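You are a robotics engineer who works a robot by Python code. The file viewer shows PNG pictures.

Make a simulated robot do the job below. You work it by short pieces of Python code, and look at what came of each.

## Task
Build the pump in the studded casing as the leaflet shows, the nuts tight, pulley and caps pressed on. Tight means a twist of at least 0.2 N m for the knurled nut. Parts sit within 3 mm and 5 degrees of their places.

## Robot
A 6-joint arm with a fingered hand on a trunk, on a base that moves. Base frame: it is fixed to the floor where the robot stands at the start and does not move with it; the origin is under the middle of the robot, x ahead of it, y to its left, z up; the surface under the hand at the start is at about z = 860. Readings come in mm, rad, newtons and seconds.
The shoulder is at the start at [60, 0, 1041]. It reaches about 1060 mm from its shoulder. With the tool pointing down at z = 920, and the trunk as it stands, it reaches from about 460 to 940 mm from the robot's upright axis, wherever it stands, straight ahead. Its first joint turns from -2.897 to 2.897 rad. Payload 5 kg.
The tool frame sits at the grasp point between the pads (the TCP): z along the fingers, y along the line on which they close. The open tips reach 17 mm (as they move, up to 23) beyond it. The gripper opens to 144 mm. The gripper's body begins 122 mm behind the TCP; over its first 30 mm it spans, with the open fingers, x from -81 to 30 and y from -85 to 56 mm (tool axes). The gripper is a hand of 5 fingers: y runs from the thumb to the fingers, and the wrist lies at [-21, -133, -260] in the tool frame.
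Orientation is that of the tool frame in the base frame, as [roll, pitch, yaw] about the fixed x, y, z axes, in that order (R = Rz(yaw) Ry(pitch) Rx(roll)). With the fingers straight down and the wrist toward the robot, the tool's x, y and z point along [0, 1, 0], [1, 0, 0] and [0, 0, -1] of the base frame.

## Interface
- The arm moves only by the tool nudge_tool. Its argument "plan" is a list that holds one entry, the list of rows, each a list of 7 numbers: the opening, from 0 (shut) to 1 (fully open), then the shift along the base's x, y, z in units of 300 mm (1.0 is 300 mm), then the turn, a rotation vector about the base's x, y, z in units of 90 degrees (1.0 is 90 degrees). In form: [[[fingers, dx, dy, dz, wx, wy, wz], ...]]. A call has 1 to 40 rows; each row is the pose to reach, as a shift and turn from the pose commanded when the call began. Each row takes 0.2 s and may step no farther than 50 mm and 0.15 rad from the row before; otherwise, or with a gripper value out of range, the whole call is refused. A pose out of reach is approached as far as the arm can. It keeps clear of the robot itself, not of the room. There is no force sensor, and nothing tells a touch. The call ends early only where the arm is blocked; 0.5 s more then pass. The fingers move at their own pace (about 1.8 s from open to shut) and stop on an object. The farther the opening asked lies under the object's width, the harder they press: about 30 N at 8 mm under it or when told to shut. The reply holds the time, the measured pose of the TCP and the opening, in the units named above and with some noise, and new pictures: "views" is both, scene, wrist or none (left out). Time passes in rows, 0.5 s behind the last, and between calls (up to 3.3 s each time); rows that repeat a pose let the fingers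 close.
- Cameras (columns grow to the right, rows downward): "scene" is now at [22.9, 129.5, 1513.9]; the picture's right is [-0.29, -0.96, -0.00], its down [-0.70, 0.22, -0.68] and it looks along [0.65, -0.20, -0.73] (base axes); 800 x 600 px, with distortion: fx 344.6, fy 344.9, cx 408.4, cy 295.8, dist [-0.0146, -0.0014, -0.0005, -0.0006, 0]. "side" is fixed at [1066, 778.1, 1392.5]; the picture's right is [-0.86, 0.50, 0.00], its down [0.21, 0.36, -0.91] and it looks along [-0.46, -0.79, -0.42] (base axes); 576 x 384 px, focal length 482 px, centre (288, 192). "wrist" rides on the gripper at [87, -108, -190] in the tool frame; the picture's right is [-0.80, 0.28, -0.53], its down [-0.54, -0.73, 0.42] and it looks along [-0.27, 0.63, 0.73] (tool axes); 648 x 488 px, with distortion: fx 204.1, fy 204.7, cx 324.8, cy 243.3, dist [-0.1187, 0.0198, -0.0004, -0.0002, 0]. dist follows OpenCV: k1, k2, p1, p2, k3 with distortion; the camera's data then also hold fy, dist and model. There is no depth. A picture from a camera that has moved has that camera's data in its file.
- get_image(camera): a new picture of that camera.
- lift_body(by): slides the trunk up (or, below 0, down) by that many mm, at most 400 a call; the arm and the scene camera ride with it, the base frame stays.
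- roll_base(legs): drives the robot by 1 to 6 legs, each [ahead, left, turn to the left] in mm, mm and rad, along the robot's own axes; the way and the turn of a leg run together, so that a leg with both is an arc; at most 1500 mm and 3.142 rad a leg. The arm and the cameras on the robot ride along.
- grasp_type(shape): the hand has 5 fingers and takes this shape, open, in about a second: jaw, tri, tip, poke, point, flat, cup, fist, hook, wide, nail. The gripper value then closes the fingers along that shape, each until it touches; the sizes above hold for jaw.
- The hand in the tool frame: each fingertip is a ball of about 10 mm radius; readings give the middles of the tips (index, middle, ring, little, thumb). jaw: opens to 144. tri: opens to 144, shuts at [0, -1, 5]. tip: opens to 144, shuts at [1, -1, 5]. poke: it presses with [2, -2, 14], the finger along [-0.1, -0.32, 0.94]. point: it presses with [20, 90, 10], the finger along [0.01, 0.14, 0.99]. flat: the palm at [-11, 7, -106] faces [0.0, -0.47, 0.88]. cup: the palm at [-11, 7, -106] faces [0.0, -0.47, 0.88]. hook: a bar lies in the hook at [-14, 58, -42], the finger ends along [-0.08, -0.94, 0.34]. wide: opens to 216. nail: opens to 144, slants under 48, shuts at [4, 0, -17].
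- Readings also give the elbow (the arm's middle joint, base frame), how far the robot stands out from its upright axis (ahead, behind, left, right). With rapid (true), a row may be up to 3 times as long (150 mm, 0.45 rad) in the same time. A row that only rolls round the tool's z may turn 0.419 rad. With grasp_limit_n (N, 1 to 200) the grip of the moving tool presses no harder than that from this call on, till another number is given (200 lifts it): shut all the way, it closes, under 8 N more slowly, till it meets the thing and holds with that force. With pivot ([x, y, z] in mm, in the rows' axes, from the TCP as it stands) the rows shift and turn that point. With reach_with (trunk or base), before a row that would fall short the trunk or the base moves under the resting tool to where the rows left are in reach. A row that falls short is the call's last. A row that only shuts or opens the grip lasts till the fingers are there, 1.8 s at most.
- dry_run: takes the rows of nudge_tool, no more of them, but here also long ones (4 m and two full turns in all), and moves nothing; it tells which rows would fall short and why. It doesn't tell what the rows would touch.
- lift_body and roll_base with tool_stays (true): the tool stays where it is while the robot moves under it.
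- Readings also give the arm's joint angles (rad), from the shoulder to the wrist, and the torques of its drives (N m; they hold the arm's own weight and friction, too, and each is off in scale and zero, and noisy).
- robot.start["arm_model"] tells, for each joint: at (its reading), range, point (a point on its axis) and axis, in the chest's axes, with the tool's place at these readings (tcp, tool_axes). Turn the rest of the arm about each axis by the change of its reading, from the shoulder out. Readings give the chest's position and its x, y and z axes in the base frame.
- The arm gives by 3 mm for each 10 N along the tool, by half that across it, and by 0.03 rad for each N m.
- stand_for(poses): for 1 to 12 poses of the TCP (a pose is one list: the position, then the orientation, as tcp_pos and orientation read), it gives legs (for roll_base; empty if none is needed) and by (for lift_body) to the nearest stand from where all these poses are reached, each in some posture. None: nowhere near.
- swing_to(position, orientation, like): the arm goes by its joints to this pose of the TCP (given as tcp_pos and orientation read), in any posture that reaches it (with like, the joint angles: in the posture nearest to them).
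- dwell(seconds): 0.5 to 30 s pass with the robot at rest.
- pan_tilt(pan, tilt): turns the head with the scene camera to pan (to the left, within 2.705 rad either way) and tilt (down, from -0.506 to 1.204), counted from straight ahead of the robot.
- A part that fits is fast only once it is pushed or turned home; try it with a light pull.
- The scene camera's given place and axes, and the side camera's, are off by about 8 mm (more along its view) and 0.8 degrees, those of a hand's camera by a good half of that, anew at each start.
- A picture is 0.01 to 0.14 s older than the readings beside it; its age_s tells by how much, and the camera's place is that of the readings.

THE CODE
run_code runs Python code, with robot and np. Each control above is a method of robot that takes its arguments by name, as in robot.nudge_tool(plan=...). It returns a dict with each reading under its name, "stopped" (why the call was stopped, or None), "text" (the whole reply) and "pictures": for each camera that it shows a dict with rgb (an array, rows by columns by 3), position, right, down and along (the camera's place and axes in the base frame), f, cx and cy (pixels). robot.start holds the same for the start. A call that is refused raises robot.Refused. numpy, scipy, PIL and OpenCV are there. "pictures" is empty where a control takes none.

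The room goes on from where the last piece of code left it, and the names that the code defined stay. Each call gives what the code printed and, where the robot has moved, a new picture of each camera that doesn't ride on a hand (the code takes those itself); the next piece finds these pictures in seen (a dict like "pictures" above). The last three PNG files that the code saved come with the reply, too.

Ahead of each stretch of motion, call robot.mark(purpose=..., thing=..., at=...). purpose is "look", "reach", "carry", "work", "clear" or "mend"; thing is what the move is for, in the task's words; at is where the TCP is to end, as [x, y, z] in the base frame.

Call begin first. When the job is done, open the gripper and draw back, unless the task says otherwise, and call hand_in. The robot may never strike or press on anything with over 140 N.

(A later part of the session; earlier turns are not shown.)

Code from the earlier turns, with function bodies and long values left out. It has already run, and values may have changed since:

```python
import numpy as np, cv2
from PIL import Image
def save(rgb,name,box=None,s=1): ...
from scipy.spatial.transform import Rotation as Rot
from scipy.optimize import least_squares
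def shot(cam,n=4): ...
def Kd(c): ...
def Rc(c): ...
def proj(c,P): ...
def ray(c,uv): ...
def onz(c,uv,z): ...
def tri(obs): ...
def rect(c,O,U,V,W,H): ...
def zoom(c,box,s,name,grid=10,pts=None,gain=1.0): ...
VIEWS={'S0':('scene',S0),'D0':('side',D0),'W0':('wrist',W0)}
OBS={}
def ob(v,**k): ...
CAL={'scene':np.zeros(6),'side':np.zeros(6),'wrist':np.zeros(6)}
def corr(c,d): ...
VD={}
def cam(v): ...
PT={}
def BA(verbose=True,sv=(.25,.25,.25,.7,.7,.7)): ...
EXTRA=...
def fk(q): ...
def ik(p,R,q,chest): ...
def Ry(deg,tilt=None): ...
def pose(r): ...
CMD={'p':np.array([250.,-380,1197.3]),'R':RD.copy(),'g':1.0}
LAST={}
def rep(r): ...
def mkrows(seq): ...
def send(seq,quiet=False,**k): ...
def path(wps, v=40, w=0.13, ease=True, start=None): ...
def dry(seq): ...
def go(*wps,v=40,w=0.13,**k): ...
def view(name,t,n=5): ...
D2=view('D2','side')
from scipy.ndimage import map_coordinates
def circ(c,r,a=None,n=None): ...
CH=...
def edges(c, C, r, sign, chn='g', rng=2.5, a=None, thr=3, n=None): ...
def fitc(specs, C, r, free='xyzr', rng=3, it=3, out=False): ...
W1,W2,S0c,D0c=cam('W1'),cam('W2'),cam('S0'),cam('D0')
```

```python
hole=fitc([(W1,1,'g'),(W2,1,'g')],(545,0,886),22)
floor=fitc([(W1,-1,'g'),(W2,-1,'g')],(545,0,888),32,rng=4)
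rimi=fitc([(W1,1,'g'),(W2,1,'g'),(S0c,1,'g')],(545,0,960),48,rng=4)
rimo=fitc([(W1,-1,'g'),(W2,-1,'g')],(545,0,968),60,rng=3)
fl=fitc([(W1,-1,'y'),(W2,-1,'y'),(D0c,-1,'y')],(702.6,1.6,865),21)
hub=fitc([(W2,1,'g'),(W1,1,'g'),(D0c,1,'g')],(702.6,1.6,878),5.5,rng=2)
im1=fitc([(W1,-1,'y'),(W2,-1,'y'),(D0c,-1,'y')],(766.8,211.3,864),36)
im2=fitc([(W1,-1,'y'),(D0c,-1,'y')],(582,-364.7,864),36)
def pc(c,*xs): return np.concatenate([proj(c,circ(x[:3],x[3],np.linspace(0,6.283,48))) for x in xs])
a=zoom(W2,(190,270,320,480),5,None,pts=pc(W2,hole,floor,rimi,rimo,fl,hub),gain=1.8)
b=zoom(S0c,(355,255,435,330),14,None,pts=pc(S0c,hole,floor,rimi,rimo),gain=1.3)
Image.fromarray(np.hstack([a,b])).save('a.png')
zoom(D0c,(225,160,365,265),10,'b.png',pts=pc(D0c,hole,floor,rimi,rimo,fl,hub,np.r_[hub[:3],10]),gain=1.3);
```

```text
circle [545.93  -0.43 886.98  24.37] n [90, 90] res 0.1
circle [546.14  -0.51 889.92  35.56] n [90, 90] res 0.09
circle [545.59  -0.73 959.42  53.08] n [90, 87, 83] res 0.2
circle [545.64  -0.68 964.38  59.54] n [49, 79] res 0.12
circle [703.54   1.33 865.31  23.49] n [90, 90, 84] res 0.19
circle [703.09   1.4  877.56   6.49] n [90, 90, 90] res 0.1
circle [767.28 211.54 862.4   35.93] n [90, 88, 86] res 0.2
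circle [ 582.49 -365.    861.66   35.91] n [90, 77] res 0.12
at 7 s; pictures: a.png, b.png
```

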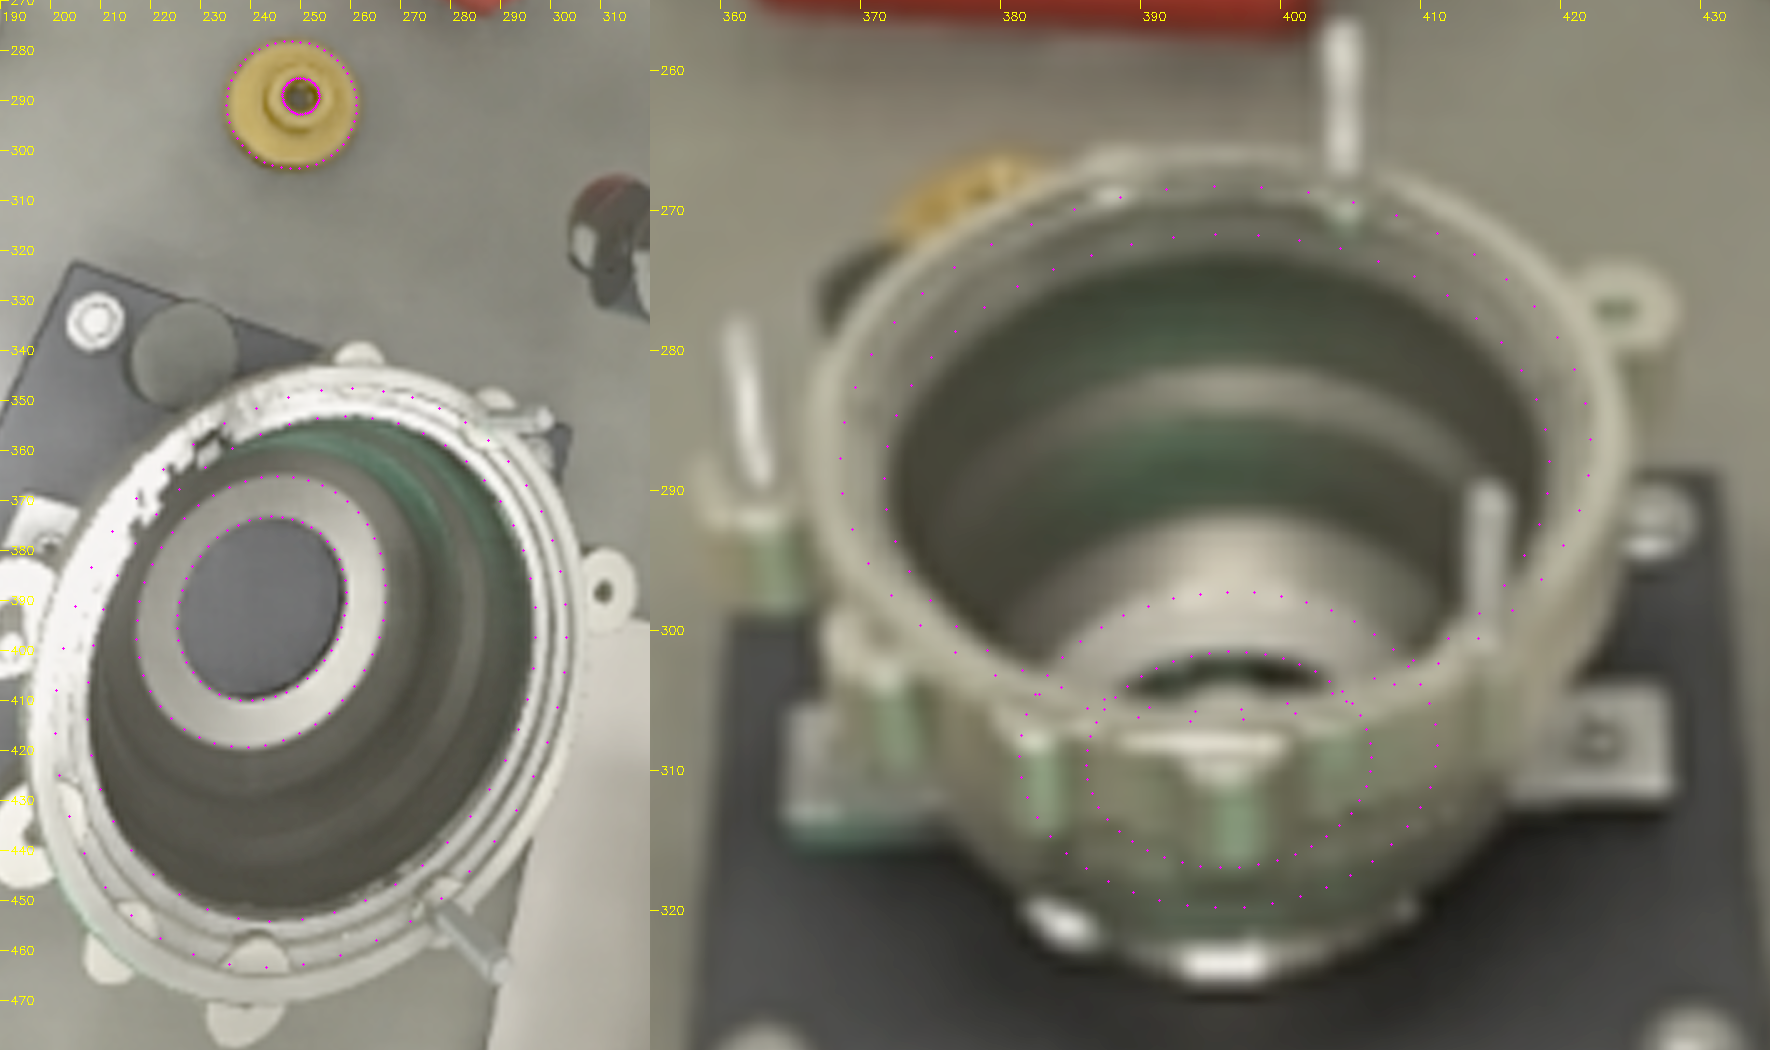

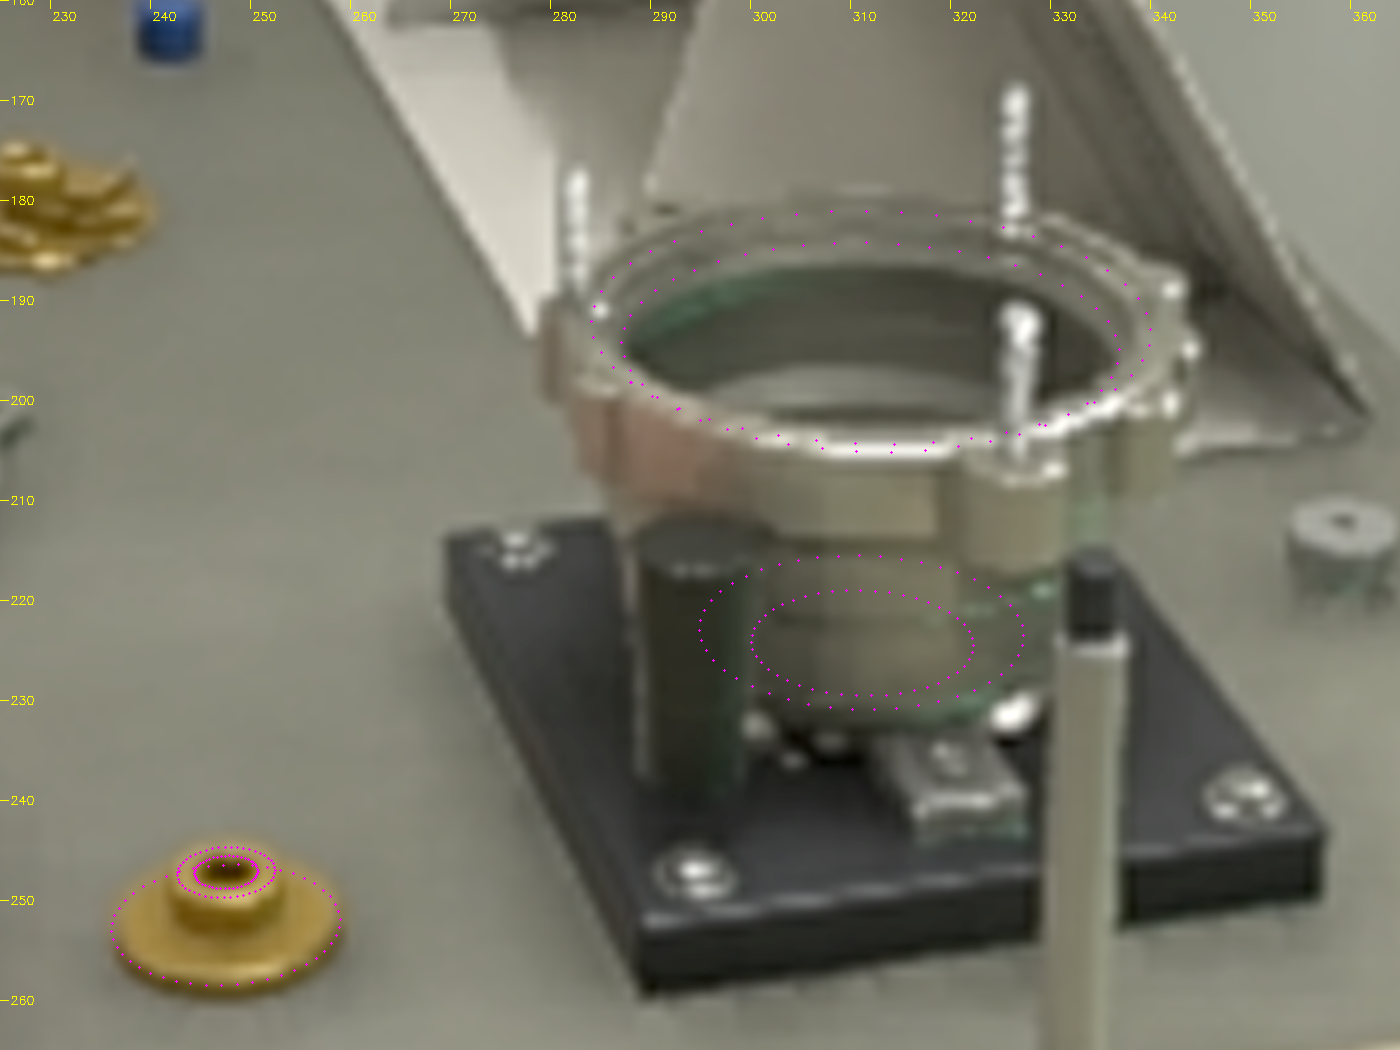

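```python
def ball(c,P,r=10):
    return proj(c,circ(P,r,np.linspace(0,6.283,36),n=P-c['position']))
def tipsw(r=None):
    r=r or LAST;p,R=pose(r);return p+np.array(r['fingertips'])@R.T
T=tipsw();D2=cam('D2');S2=cam('S2')
a=zoom(W2,(295,230,375,350),8,None,pts=np.r_[ball(W2,T[0]),ball(W2,T[4])],gain=1.8)
b=zoom(D2,(210,80,300,176),10,None,pts=np.concatenate([ball(D2,t) for t in T]),gain=1.6)
Image.fromarray(np.hstack([a,b])).save('a.png')
p,R=pose(LAST)
def toolrect(c,p,R,axis,off=0,s=5,lo=(-110,-200),hi=(110,30)):
    e=R[:,axis];o=R[:,1-axis]
    im=rect(c,p+o*off+e*lo[0]+R[:,2]*lo[1],e*(hi[0]-lo[0]),R[:,2]*(hi[1]-lo[1]),int((hi[0]-lo[0])*s),int((hi[1]-lo[1])*s))
    im=np.ascontiguousarray((255*(im/255.)**.65).astype(np.uint8))
    for x in range(lo[0]//20*20+20,hi[0],20): cv2.line(im,(int((x-lo[0])*s),0),(int((x-lo[0])*s),5000),(255,255,0),1);cv2.putText(im,str(x),(int((x-lo[0])*s)+2,14),0,.45,(255,0,0),1)
    for y in range(lo[1]//20*20+20,hi[1],20): cv2.line(im,(0,int((y-lo[1])*s)),(5000,int((y-lo[1])*s)),(255,255,0),1);cv2.putText(im,str(y),(2,int((y-lo[1])*s)-2),0,.45,(255,0,0),1)
    return im
Image.fromarray(np.hstack([toolrect(D2,p,R,1,0,4),toolrect(S2,p,R,0,0,4)])).save('b.png')
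```

```text
at 7 s; pictures: a.png, b.png
```

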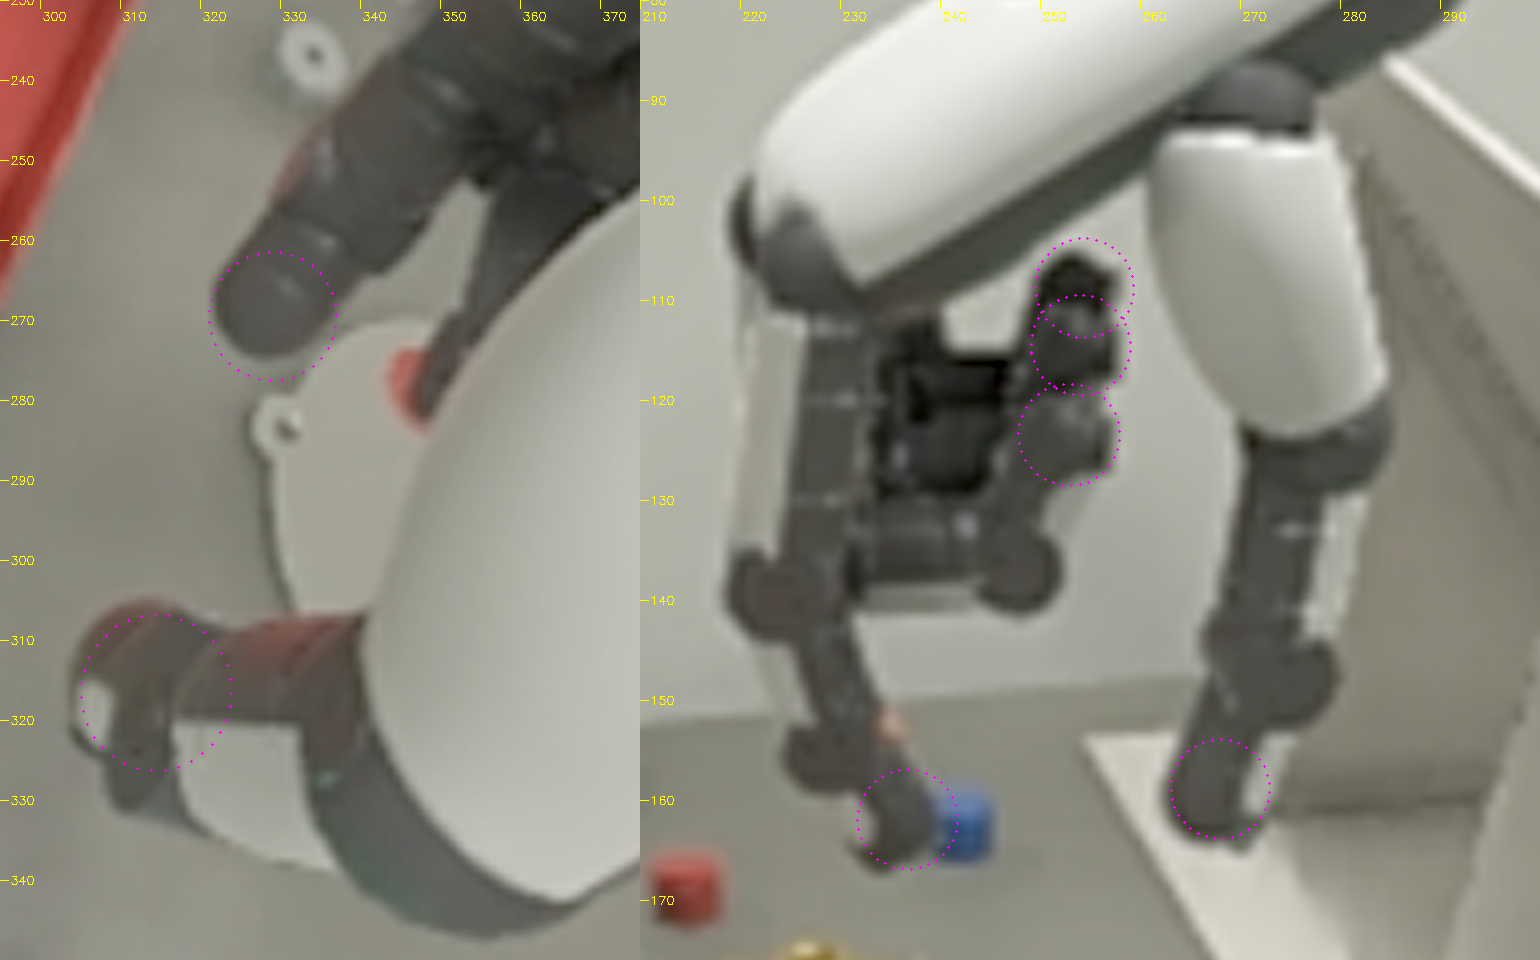

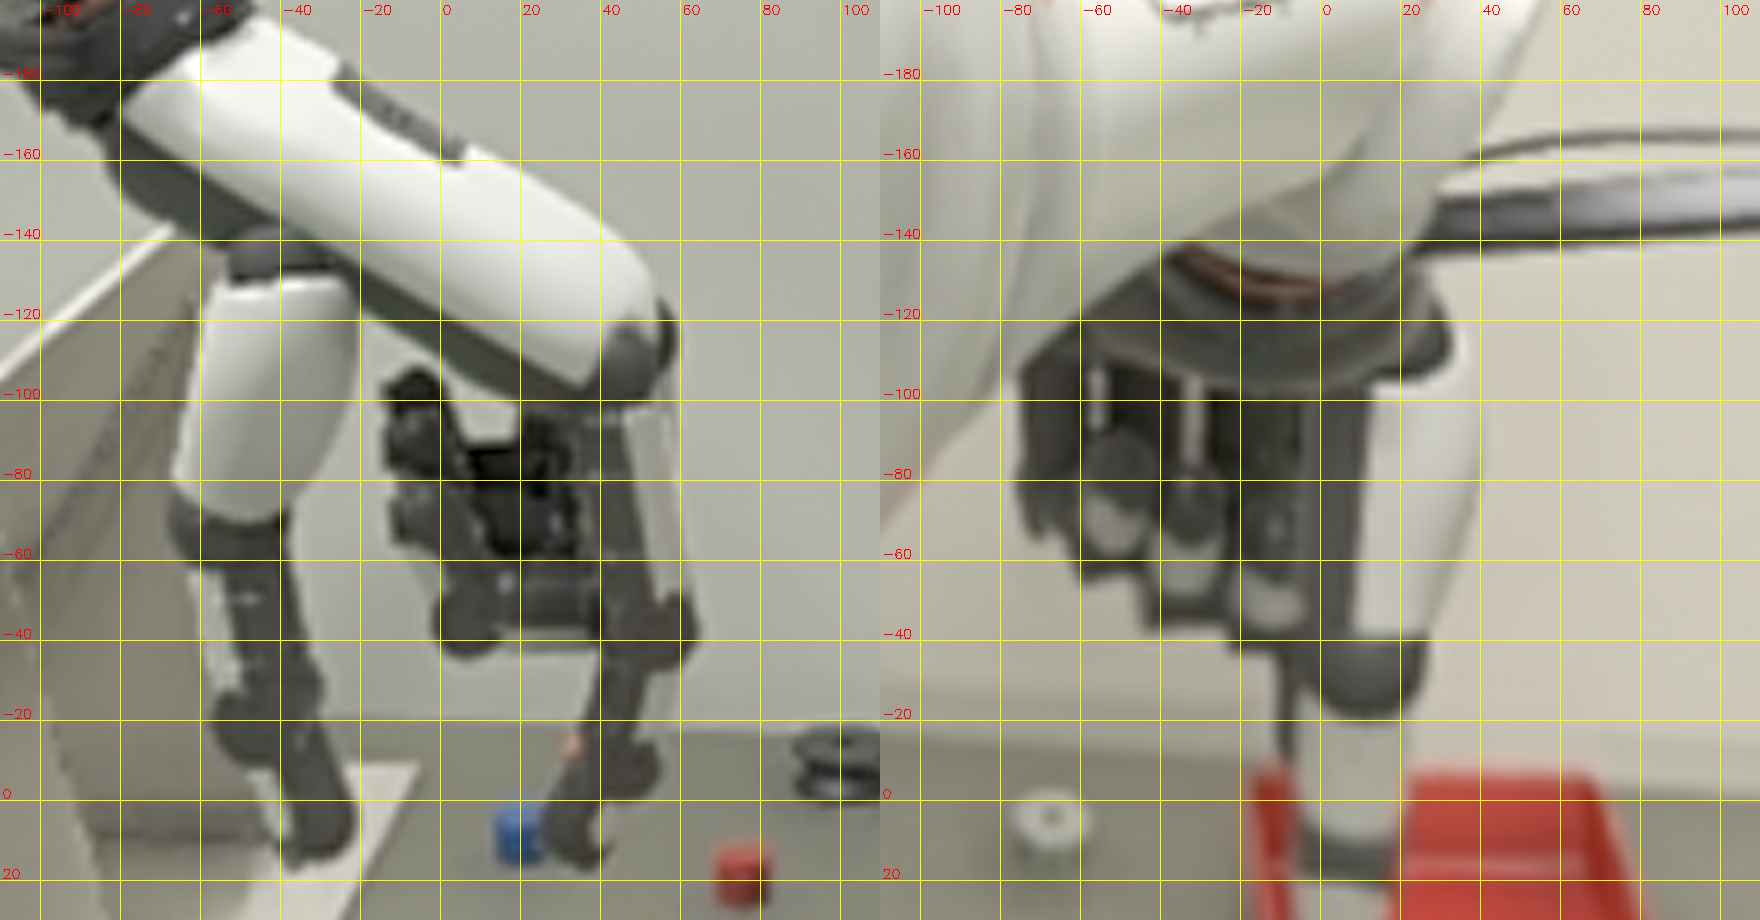

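```python
G=np.array([0,-0.5,5.2])
def tcp_for(P,R,g=None): return np.array(P,float)-R@(G if g is None else g)
Rb=Ry(-65,(-4,0,0))
robot.mark(purpose='reach',thing='brass bush',at=[703,1,883])
go((tcp_for((697,-4,985),Ry(-52)),Ry(-52,(-2,0,0)),0.28),(tcp_for((703.2,1.4,905),Rb),Rb,0.27))
W3=view('W3','wrist');D3=view('D3','side')
def mark_pts(c,name,box,s,names=None,**k):
    names=names or list(PT);uv=proj(c,np.array([PT[n] for n in names]))
    return zoom(c,box,s,name,pts=uv,**k)
mark_pts(W3,'w.png',(0,100,420,488),3.5,grid=20);zoom(D3,(190,120,370,290),6,'d.png');
```

```text
t 8.9 stop None tcp [703.1   2.2 911.5] err [-0.16  0.92  1.28] rot err(deg) [ 0.17  0.21 -0.02] gap 38.3
  tips [[1.0, 29.5, 6.0], [-13.1, -5.1, -68.0], [-35.7, -9.7, -79.8], [-50.5, -12.0, -87.6], [-0.4, -30.9, 4.1]]
  q [-0.225, 0.483, 0.0, 1.614, -1.169, 1.232, 1.454] tau [0.17, -27.15, -0.36, -15.15, -2.09, -0.36, -0.03] chest [1.7, 0.2, 1040.2]
at 9 s; pictures: scene, side, w.png, d.png
```

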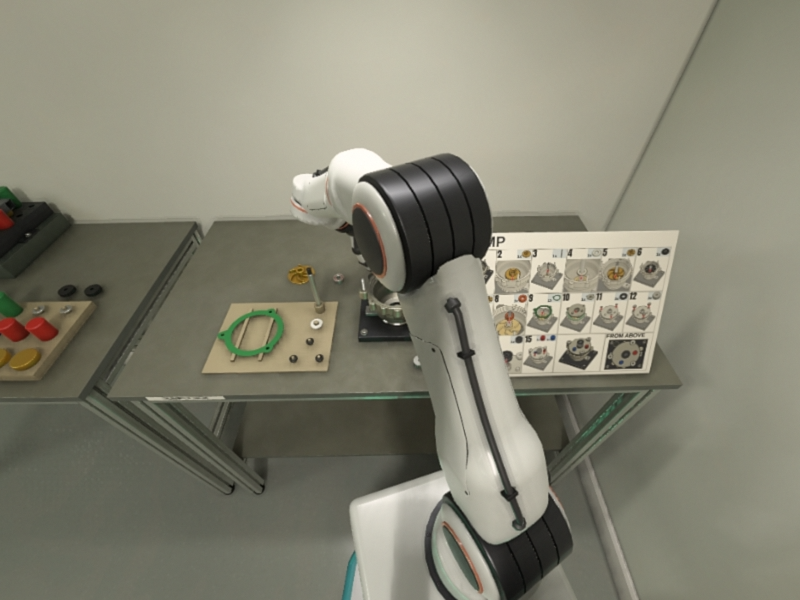

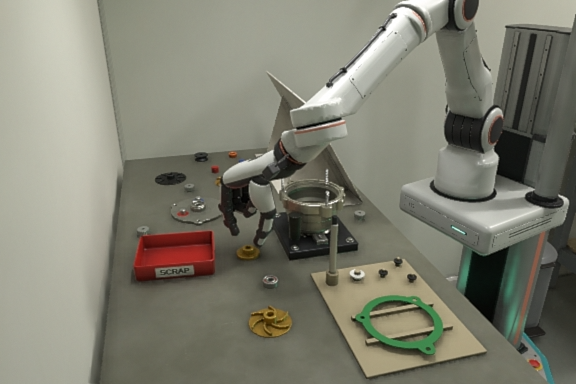

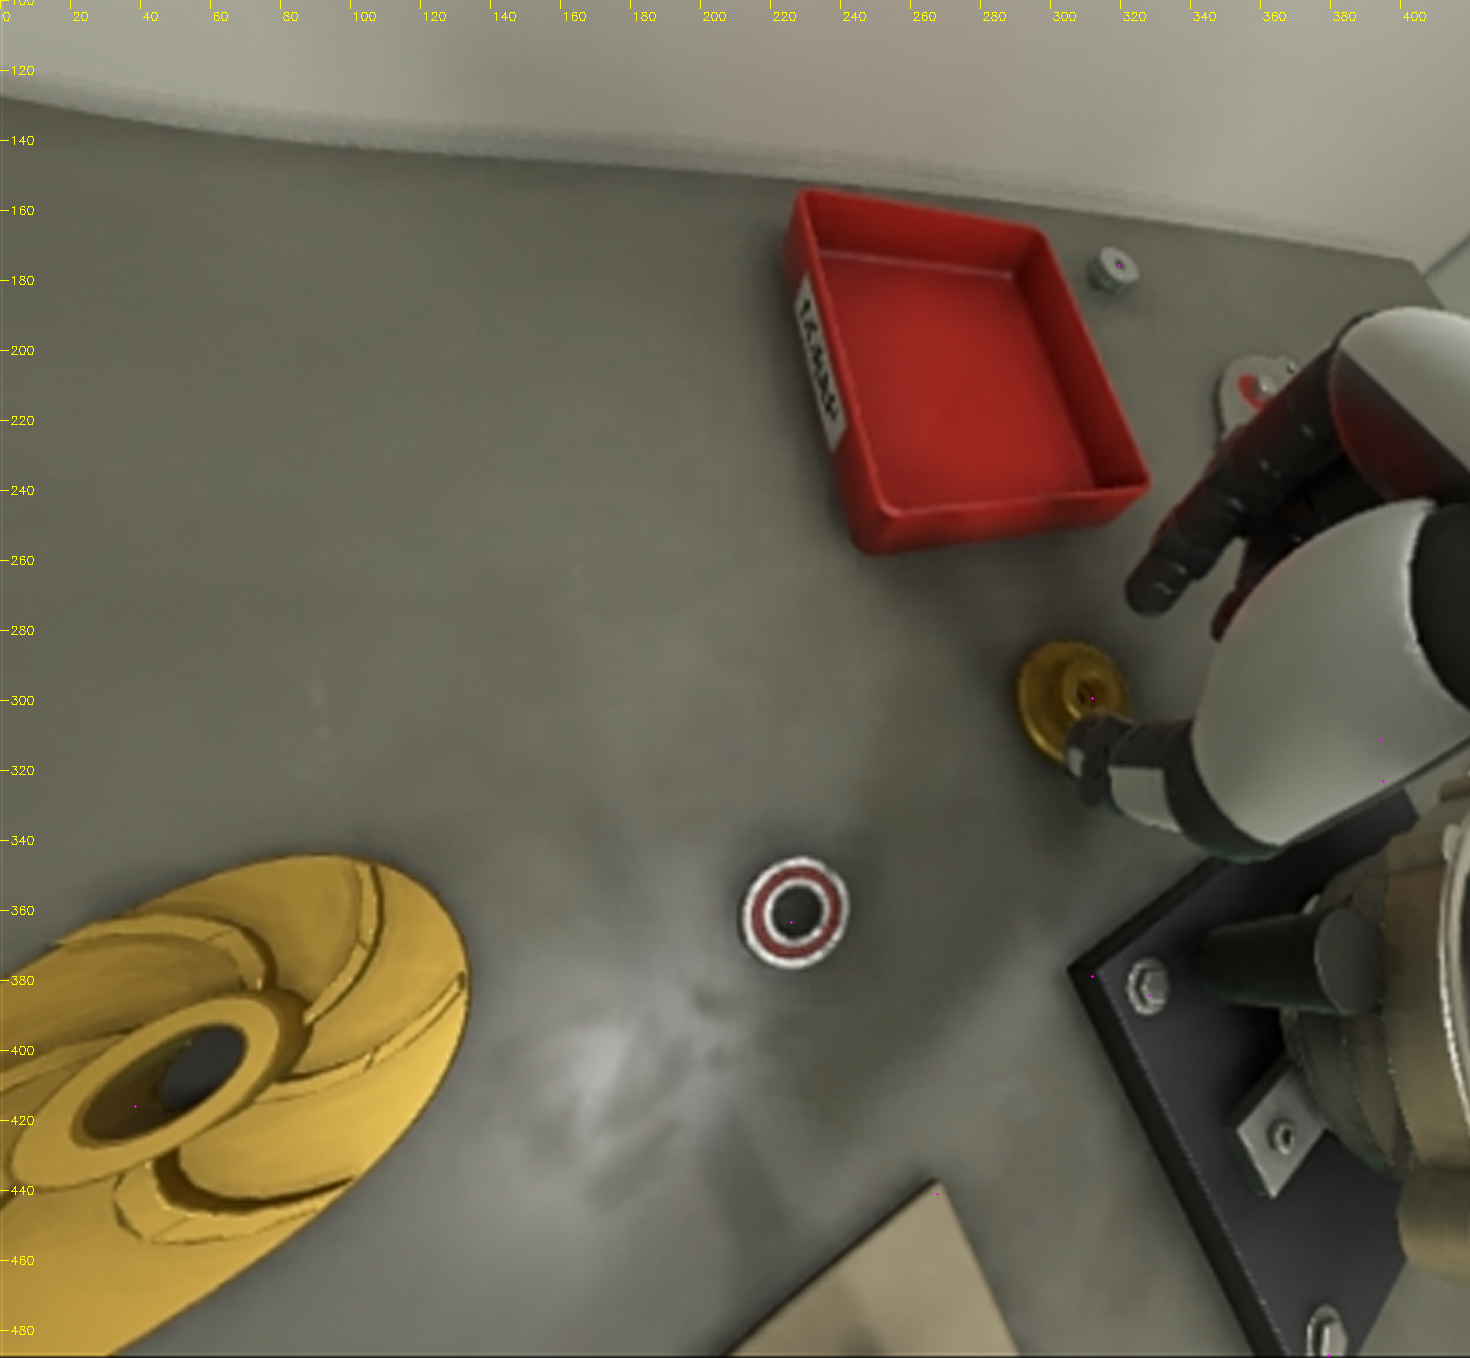

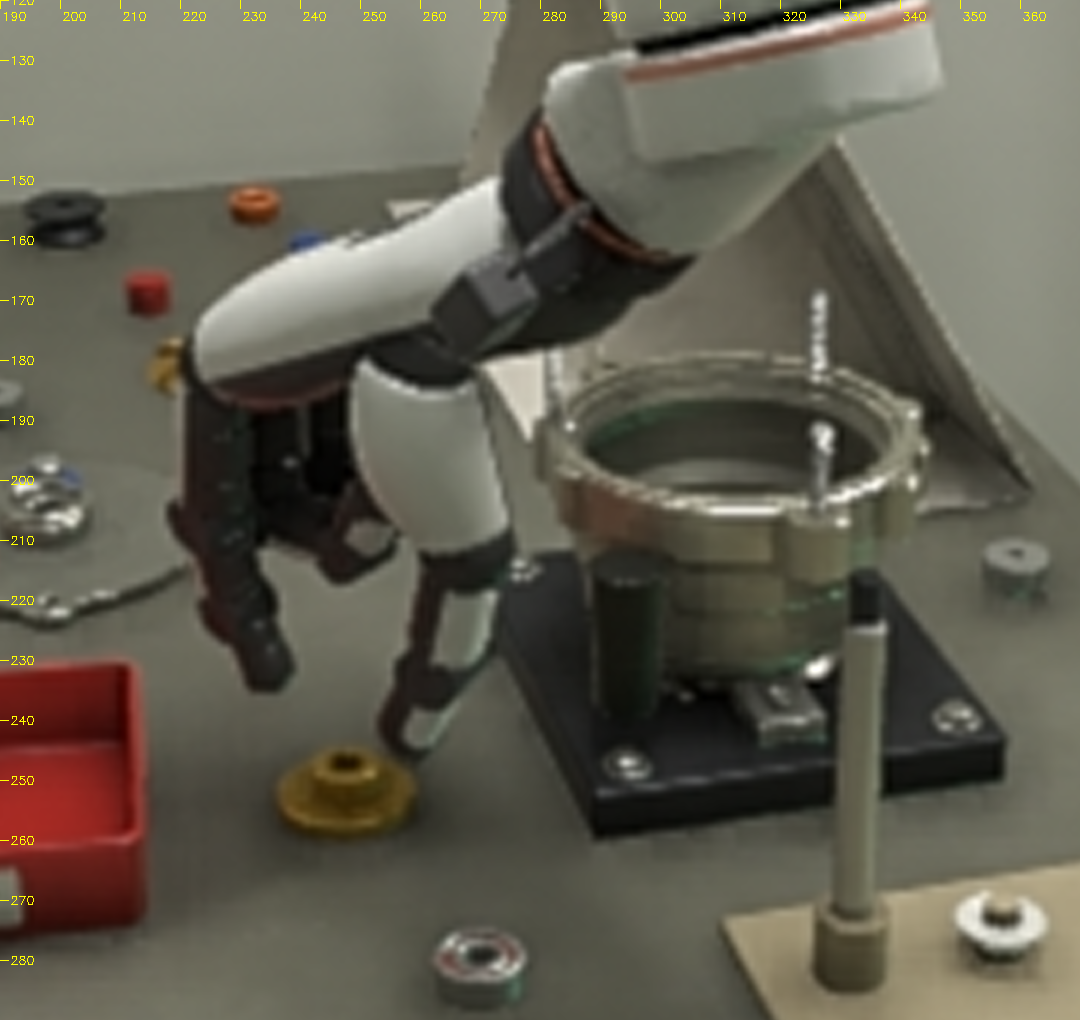

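```python
S3=view('S3','scene',8)
BRs=onz(S3,(648.5,373),870)
Image.fromarray(rect(S3,PT['lTL'],np.array([-116,-402,0.]),np.array([-143,41,-256.]),1600,1100)).save('l.png')
a=zoom(W3,(280,260,350,340),10,None,gain=1.8);b=zoom(W3,(260,360,350,440),10,None,gain=1.5);Image.fromarray(np.hstack([a,b])).save('a.png')
for n,r,s in [('bear',6,1),('bear',13,-1),('imp1',6.3,1)]:
    x=fitc([(W3,s,'g')],PT[n]+[2.5,0,0],r,'xyr',rng=5);print(n,proj(W3,x[:3]))
    x=fitc([(W2,s,'g')],PT[n],r,'xyr',rng=2);print(n,proj(W2,x[:3]))
```

```text
circle [715.37 113.79 872.2    6.64] n [90] res 0.09
bear [227.64 360.39]
circle [714.51 116.28 872.2    6.26] n [90] res 0.1
bear [180.21 272.83]
circle [715.34 113.71 872.2   13.44] n [90] res 0.09
bear [227.74 360.35]
circle [714.64 116.16 872.2   13.87] n [90] res 0.1
bear [180.31 272.77]
circle [769.29 211.09 879.2    7.52] n [33] res 0.47
imp1 [ 36.96 412.05]
circle [767.09 211.08 879.2    6.53] n [90] res 0.1
imp1 [125.45 228.53]
at 9 s; pictures: l.png, a.png
```

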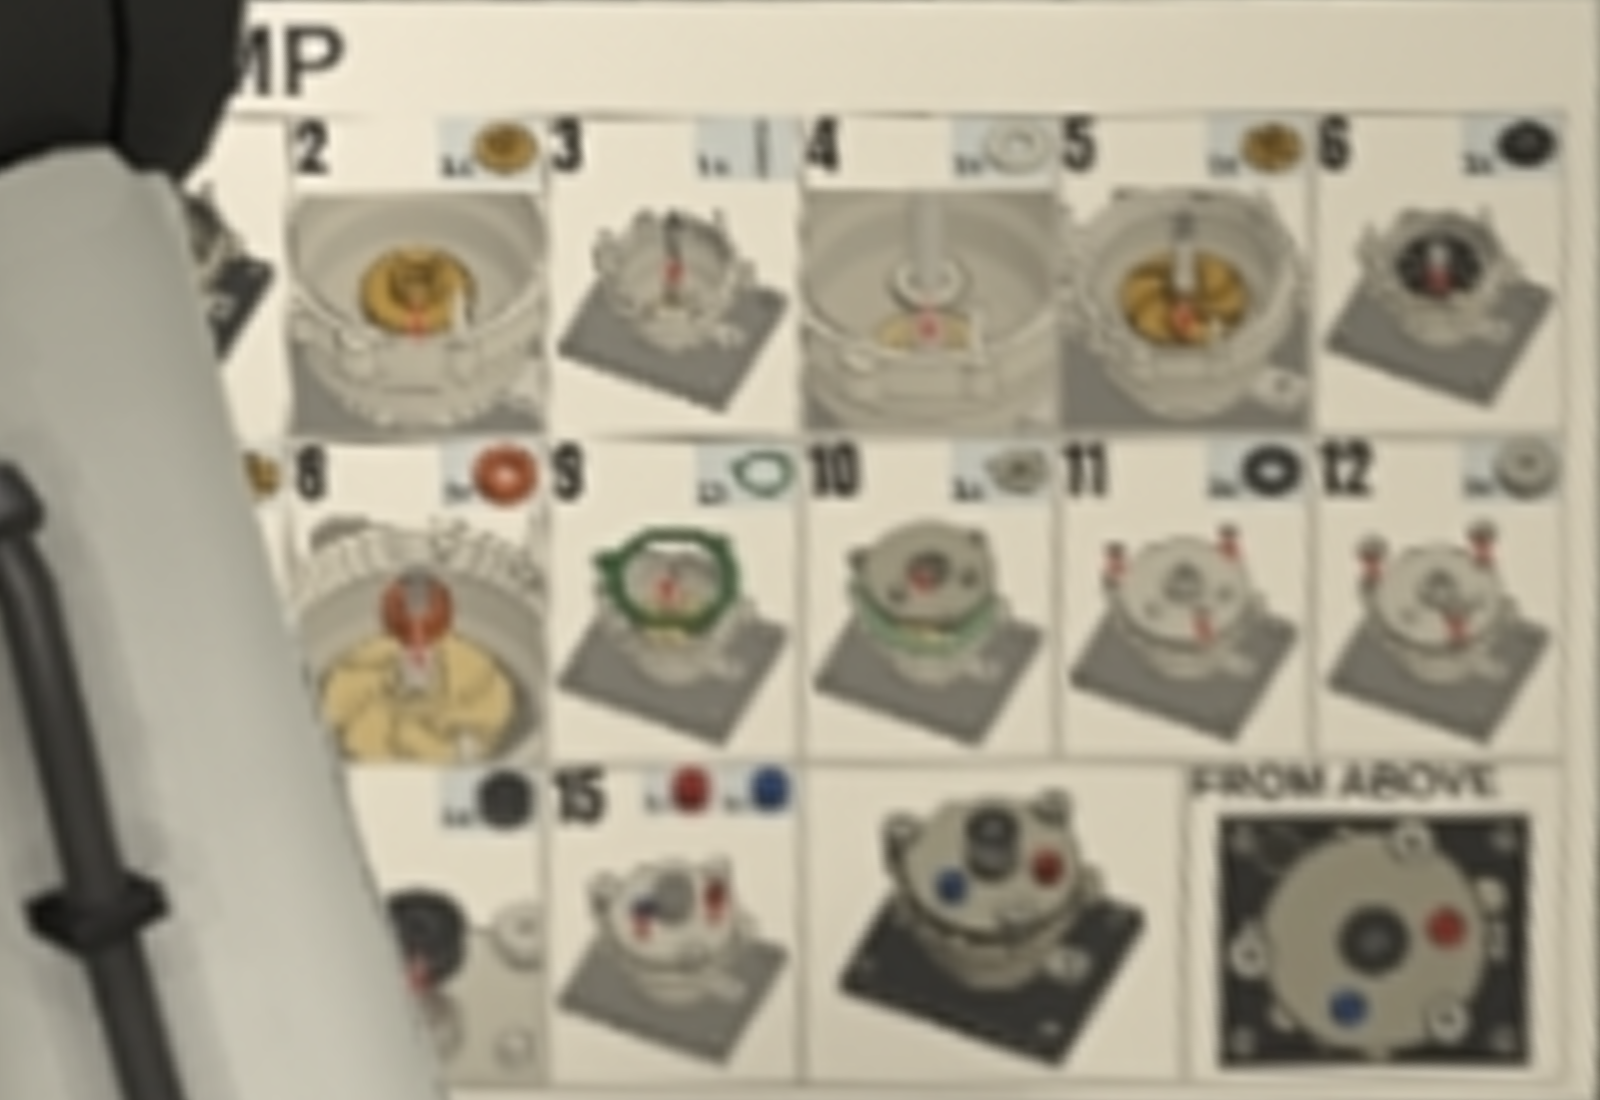

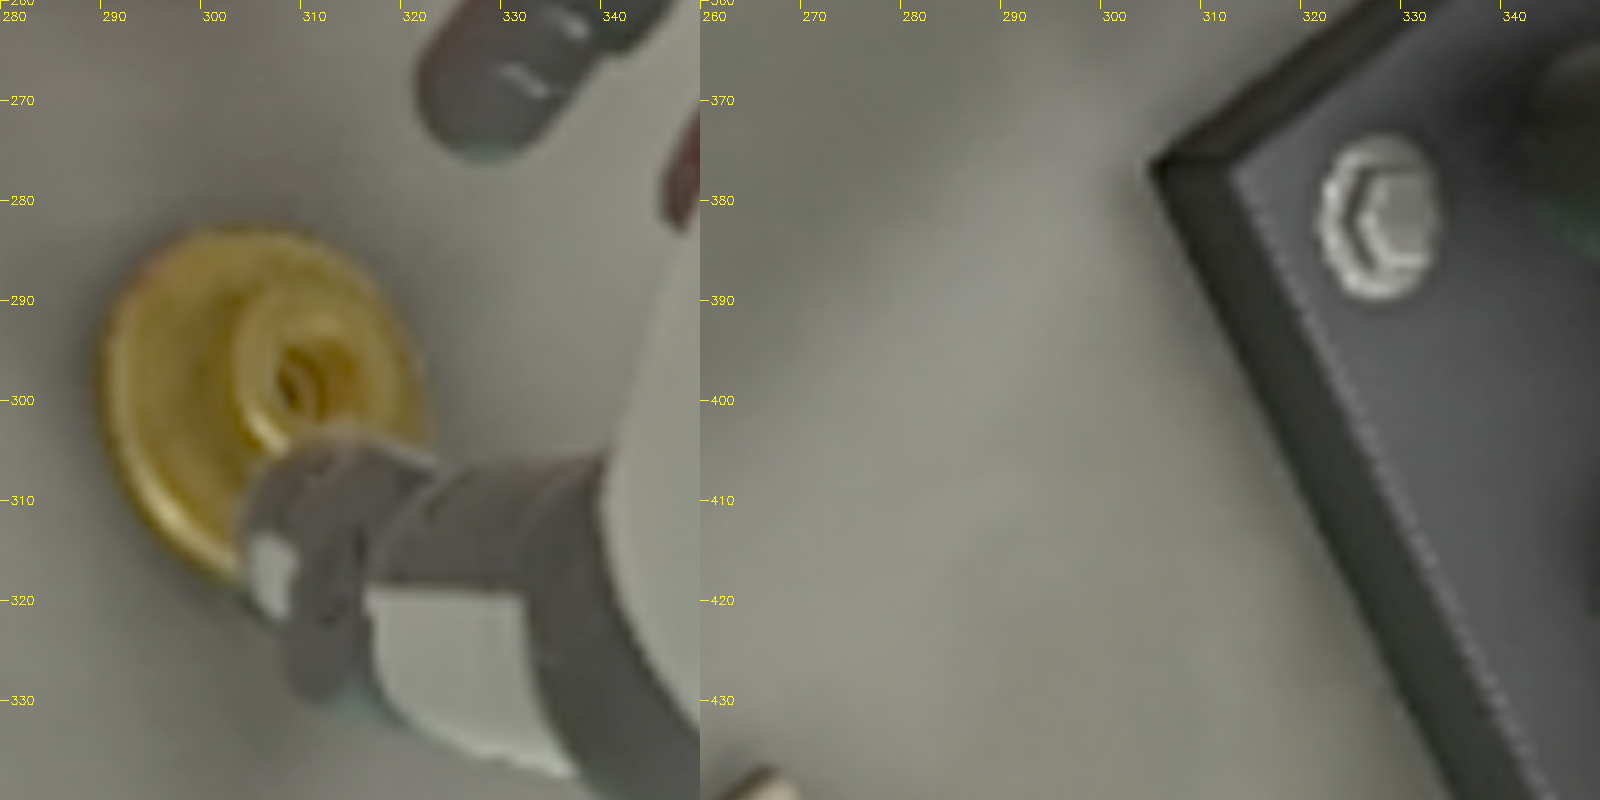

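```python
ob('W3',bear=(227.7,360.4),bush=(312.2,297.2),pBL=(312.7,376.3),nut2=(319.8,175.3),bBR=(267.3,437.5))
ob('W2',bear=(180.25,272.8))
BA(False);print(CAL,VD)
for n in ['bush','bear','pBL','bBR','imp1','shaft']: print(n,PT[n],[(v,np.round(proj(cam(v),PT[n])-OBS[(v,m)],1)) for v,m in OBS if m==n])
W3=cam('W3');W2=cam('W2');W1=cam('W1');D0c=cam('D0')
fl=fitc([(W3,-1,'y',(-60,170)),(W1,-1,'y'),(W2,-1,'y'),(D0c,-1,'y')],PT['bush']-[0,0,12],23.3)
b=PT['bush']
T=tipsw()
zoom(W3,(280,250,350,340),12,'a.png',pts=np.r_[pc(W3,np.r_[b,11],np.r_[b,6.3],np.r_[b-[0,0,11],11],np.r_[b-[0,0,11],23]),ball(W3,T[0]),ball(W3,T[4])],gain=1.8);
```

```text
{'scene': array([ 6.34,  2.78,  0.96, -1.12, -4.76,  1.2 ]), 'side': array([-3.14, -2.08,  1.88,  0.07,  9.89,  3.56]), 'wrist': array([ 0.8 , -2.05, -0.87,  2.22, -1.86,  4.08])} {'S0': array([ 0.01,  0.  ,  0.  , -0.01, -0.02,  0.01]), 'D0': array([-0.01, -0.  ,  0.  ,  0.  ,  0.05,  0.02]), 'W0': array([ 0.06, -0.01,  0.01, -0.29,  0.17,  0.45]), 'W1': array([-0.19,  0.07, -0.13, -0.14, -0.39,  0.08]), 'W2': array([ 0.12, -0.12,  0.21,  0.52,  0.2 , -0.41]), 'W3': array([ 0.01,  0.06, -0.1 , -0.07, -0.01, -0.06])}
bush [701.55  -1.03 879.14] [('W1', array([0.1, 0. ])), ('D0', array([-0., -0.])), ('W2', array([ 0. , -0.1])), ('W3', array([-0. ,  0.1]))]
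bear [712.63 113.5  873.46] [('S0', array([-0.,  0.])), ('D0', array([-0. , -0.3])), ('W0', array([0.2, 0.1])), ('W1', array([0.2, 0. ])), ('W2', array([0. , 0.3])), ('W3', array([-0.3,  0. ]))]
pBL [640.87  62.67 880.78] [('W2', array([ 0.2, -0. ])), ('D0', array([ 0.2, -0.1])), ('W3', array([-0.1, -0. ]))]
bBR [633.17 128.28 866.04] [('S0', array([-0.1,  0.1])), ('D0', array([-0. ,  0.5])), ('W1', array([0.3, 0.2])), ('W2', array([-0.2, -0.4])), ('W3', array([0.3, 0.1]))]
imp1 [765.33 208.72 880.12] [('S0', array([ 0.3, -0.1])), ('D0', array([0. , 0.1])), ('W1', array([ 0.1, -0.1])), ('W2', array([-0.1,  0. ]))]
shaft [ 615.32  173.58 1005.81] [('S0', array([ 0.1, -0.4])), ('D0', array([ 0.2, -0. ])), ('W0', array([-0. ,  0.3])), ('W1', array([-0. ,  0.2])), ('W2', array([-0.1, -0.1]))]
circle [702.27  -1.09 866.09  23.51] n [48, 90, 90, 84] res 0.2
at 9 s; pictures: a.png
```

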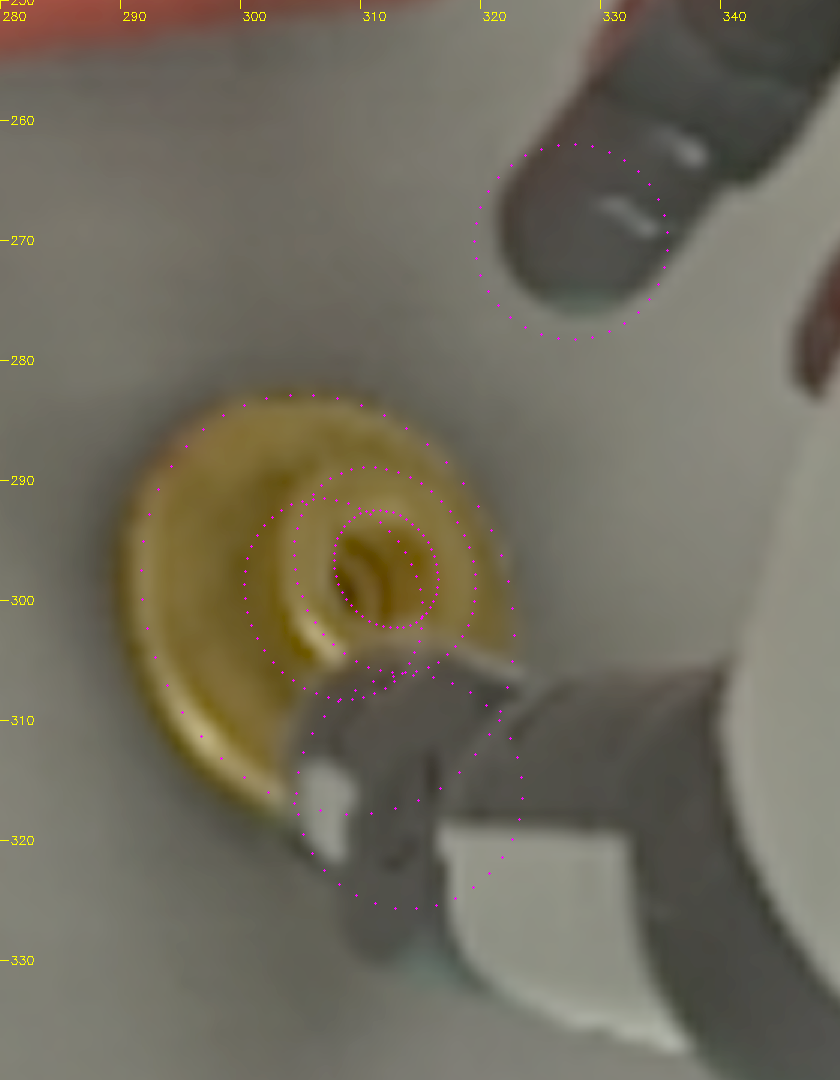

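```python
def meas(n=6):
    # average pose from the camera data of still pictures
    c=shot('wrist',n);return c
p,R=pose(LAST)
CAMT=(R.T@(VIEWS['W3'][1]['position']-p),Rc(VIEWS['W3'][1])@R)
for v in ['W0']:
    p0,R0=pose(robot.start);c=robot.start['pictures']['wrist'];print(R0.T@(c['position']-p0),Rc(c)@R0)
print(CAMT)
ps=[robot.get_image(camera='wrist') for i in range(4)]
print([q['pictures']['wrist']['position'] for q in ps],ps[0].keys())
go((tcp_for((701.9,-1.6,876.0),Rb),Rb,0.21),v=12)
W4=view('W4','wrist');D4=view('D4','side');T=tipsw();print(T[[0,4]])
a=zoom(W4,(290,250,360,340),10,None,gain=1.8);b=zoom(D4,(215,200,285,275),12,None,gain=1.5);Image.fromarray(np.hstack([a,b])).save('a.png')
```

```text
[  86.32 -107.17 -190.36] [[-0.8   0.28 -0.53]
 [-0.54 -0.73  0.42]
 [-0.27  0.63  0.73]]
(array([  87.65, -107.13, -189.  ]), array([[-0.8 ,  0.28, -0.53],
       [-0.54, -0.73,  0.43],
       [-0.27,  0.63,  0.73]]))
[array([ 732.5,  147.5, 1092.9]), array([ 732.5,  147.5, 1092.9]), array([ 732.5,  147.5, 1092.9]), array([ 732.5,  147.5, 1092.9])] dict_keys(['stopped', 'text', 'taken', 'pictures'])
t 10.3 stop None tcp [703.2  -0.7 883.9] err [1.24 1.02 2.68] rot err(deg) [0.27 0.13 0.1 ] gap 31.9
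  tips [[-0.1, 25.4, 4.3], [-12.0, -5.8, -66.3], [-35.7, -9.7, -79.8], [-52.6, -12.2, -87.6], [0.8, -24.1, 3.1]]
  q [-0.218, 0.518, 0.0, 1.635, -1.176, 1.18, 1.515] tau [-0.25, -25.21, -0.02, -12.38, -1.41, -0.03, -0.11] chest [1.5, 0.1, 1040.2]
[[713.98 -23.95 881.25]
 [693.81  21.24 879.25]]
at 10 s; pictures: scene, side, a.png
```

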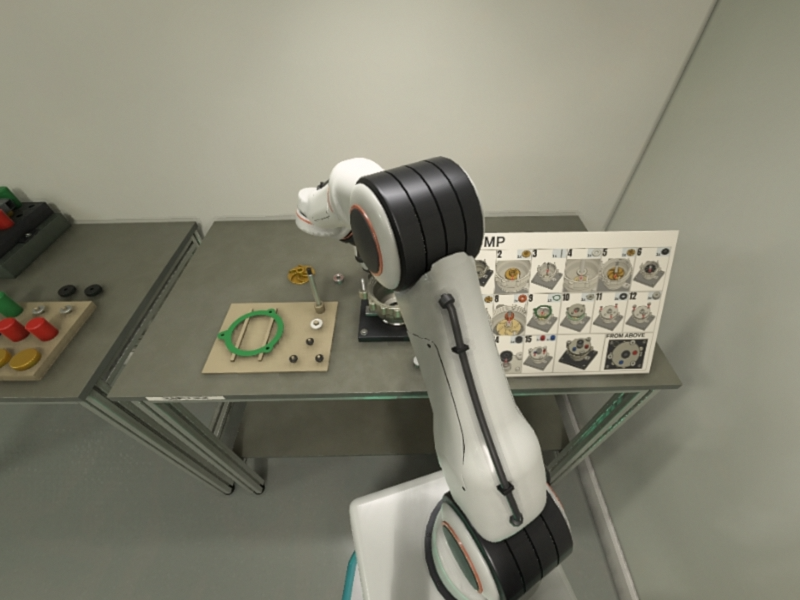

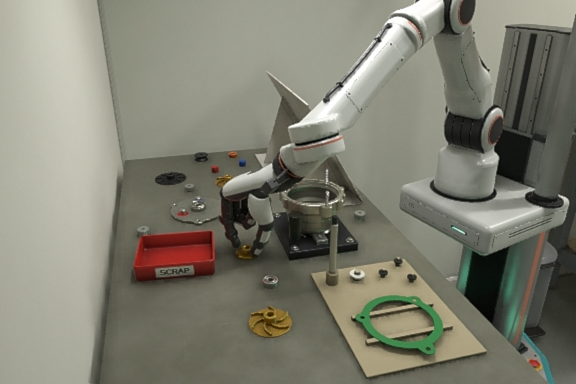

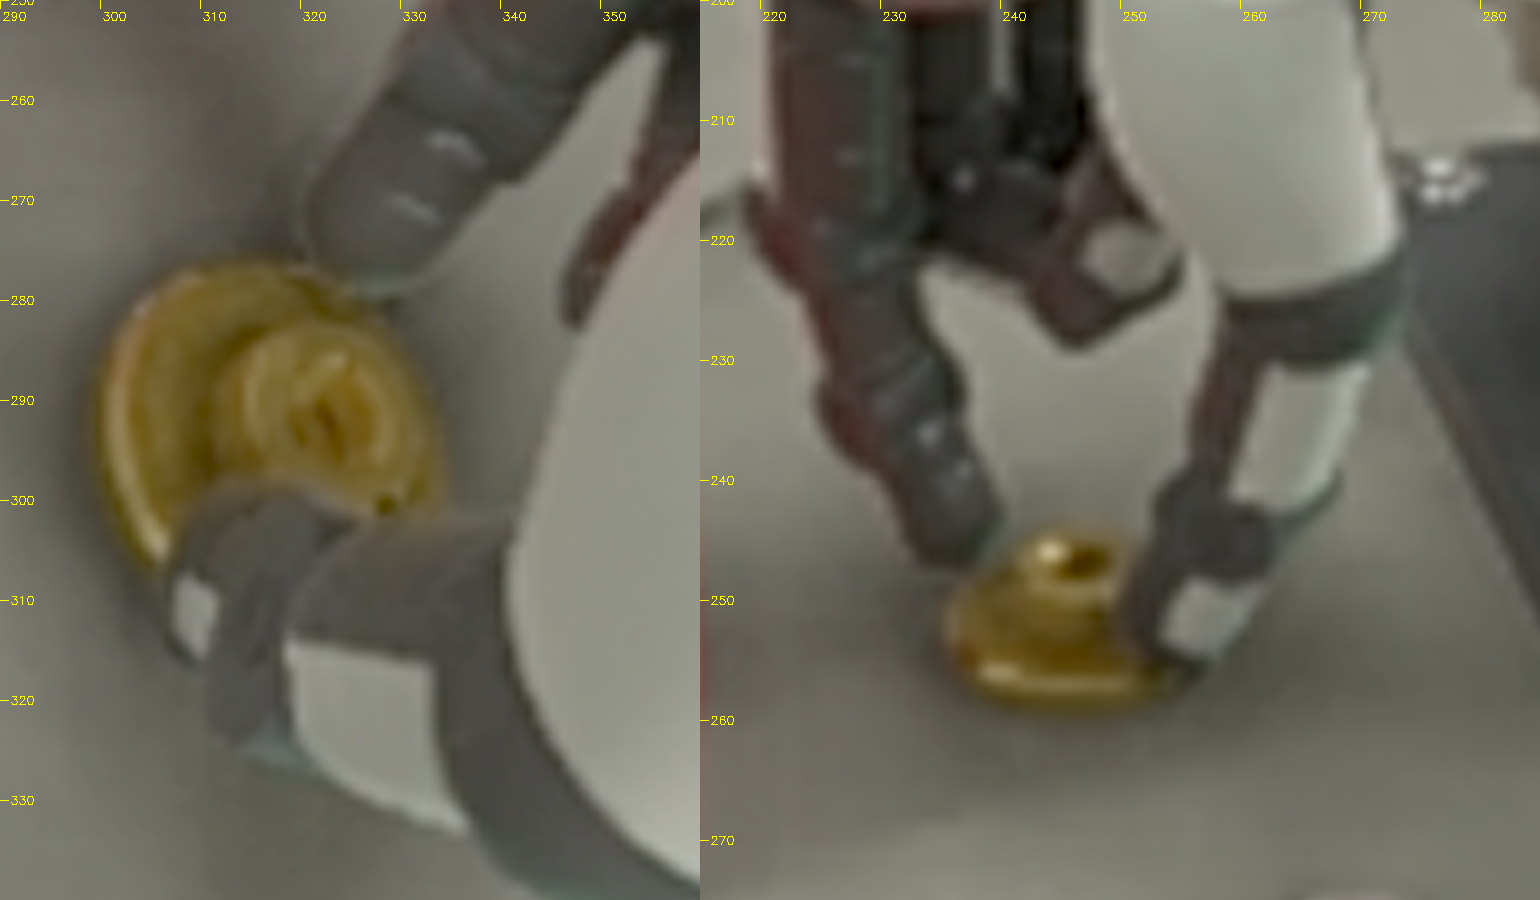

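```python
c0=robot.start['pictures']['wrist']
CT=np.array([86.7,-107.6,-190.2]);CR=Rc(c0)@pose(robot.start)[1]
U,_,Vt=np.linalg.svd(CR);CR=U@Vt
def tool(c):
    # tool pose from the wrist camera's raw data
    R=Rc(c).T@CR;U,_,Vt=np.linalg.svd(R);R=U@Vt
    return c['position']-R@CT,R
p,R=tool(VIEWS['W4'][1]);print(p,p-CMD['p'],np.degrees(Rot.from_matrix(R@CMD['R'].T).as_rotvec()))
p3,R3=tool(VIEWS['W3'][1]);print(p3)
f4=fitc([(W4,-1,'y',(-50,130)),(D4,-1,'y',(-50,120))],fl[:3],23.5,'xyz')
f4=fitc([(W4,-1,'y',(-50,130))],fl[:3],23.5,'xy')
print(R.T@(f4[:3]-p))
b=np.r_[f4[:2]-[.5,0],879]
a=zoom(W4,(290,250,360,340),10,None,gain=1.8,pts=pc(W4,f4,np.r_[b,11],np.r_[b,6.3]));b=zoom(D4,(215,200,285,275),12,None,gain=1.5,pts=pc(D4,f4,np.r_[b,11],np.r_[b,6.3]));Image.fromarray(np.hstack([a,b])).save('a.png')
```

```text
[704.62  -1.19 882.15] [2.66 0.53 0.92] [ 0.26  0.06 -0.07]
[704.4    1.88 910.48]
circle [701.79  -3.98 863.32  23.5 ] n [36, 40] res 0.12
circle [701.82  -2.01 866.09  23.5 ] n [36] res 0.1
[-2.9  -1.49 15.99]
at 10 s; pictures: a.png
```

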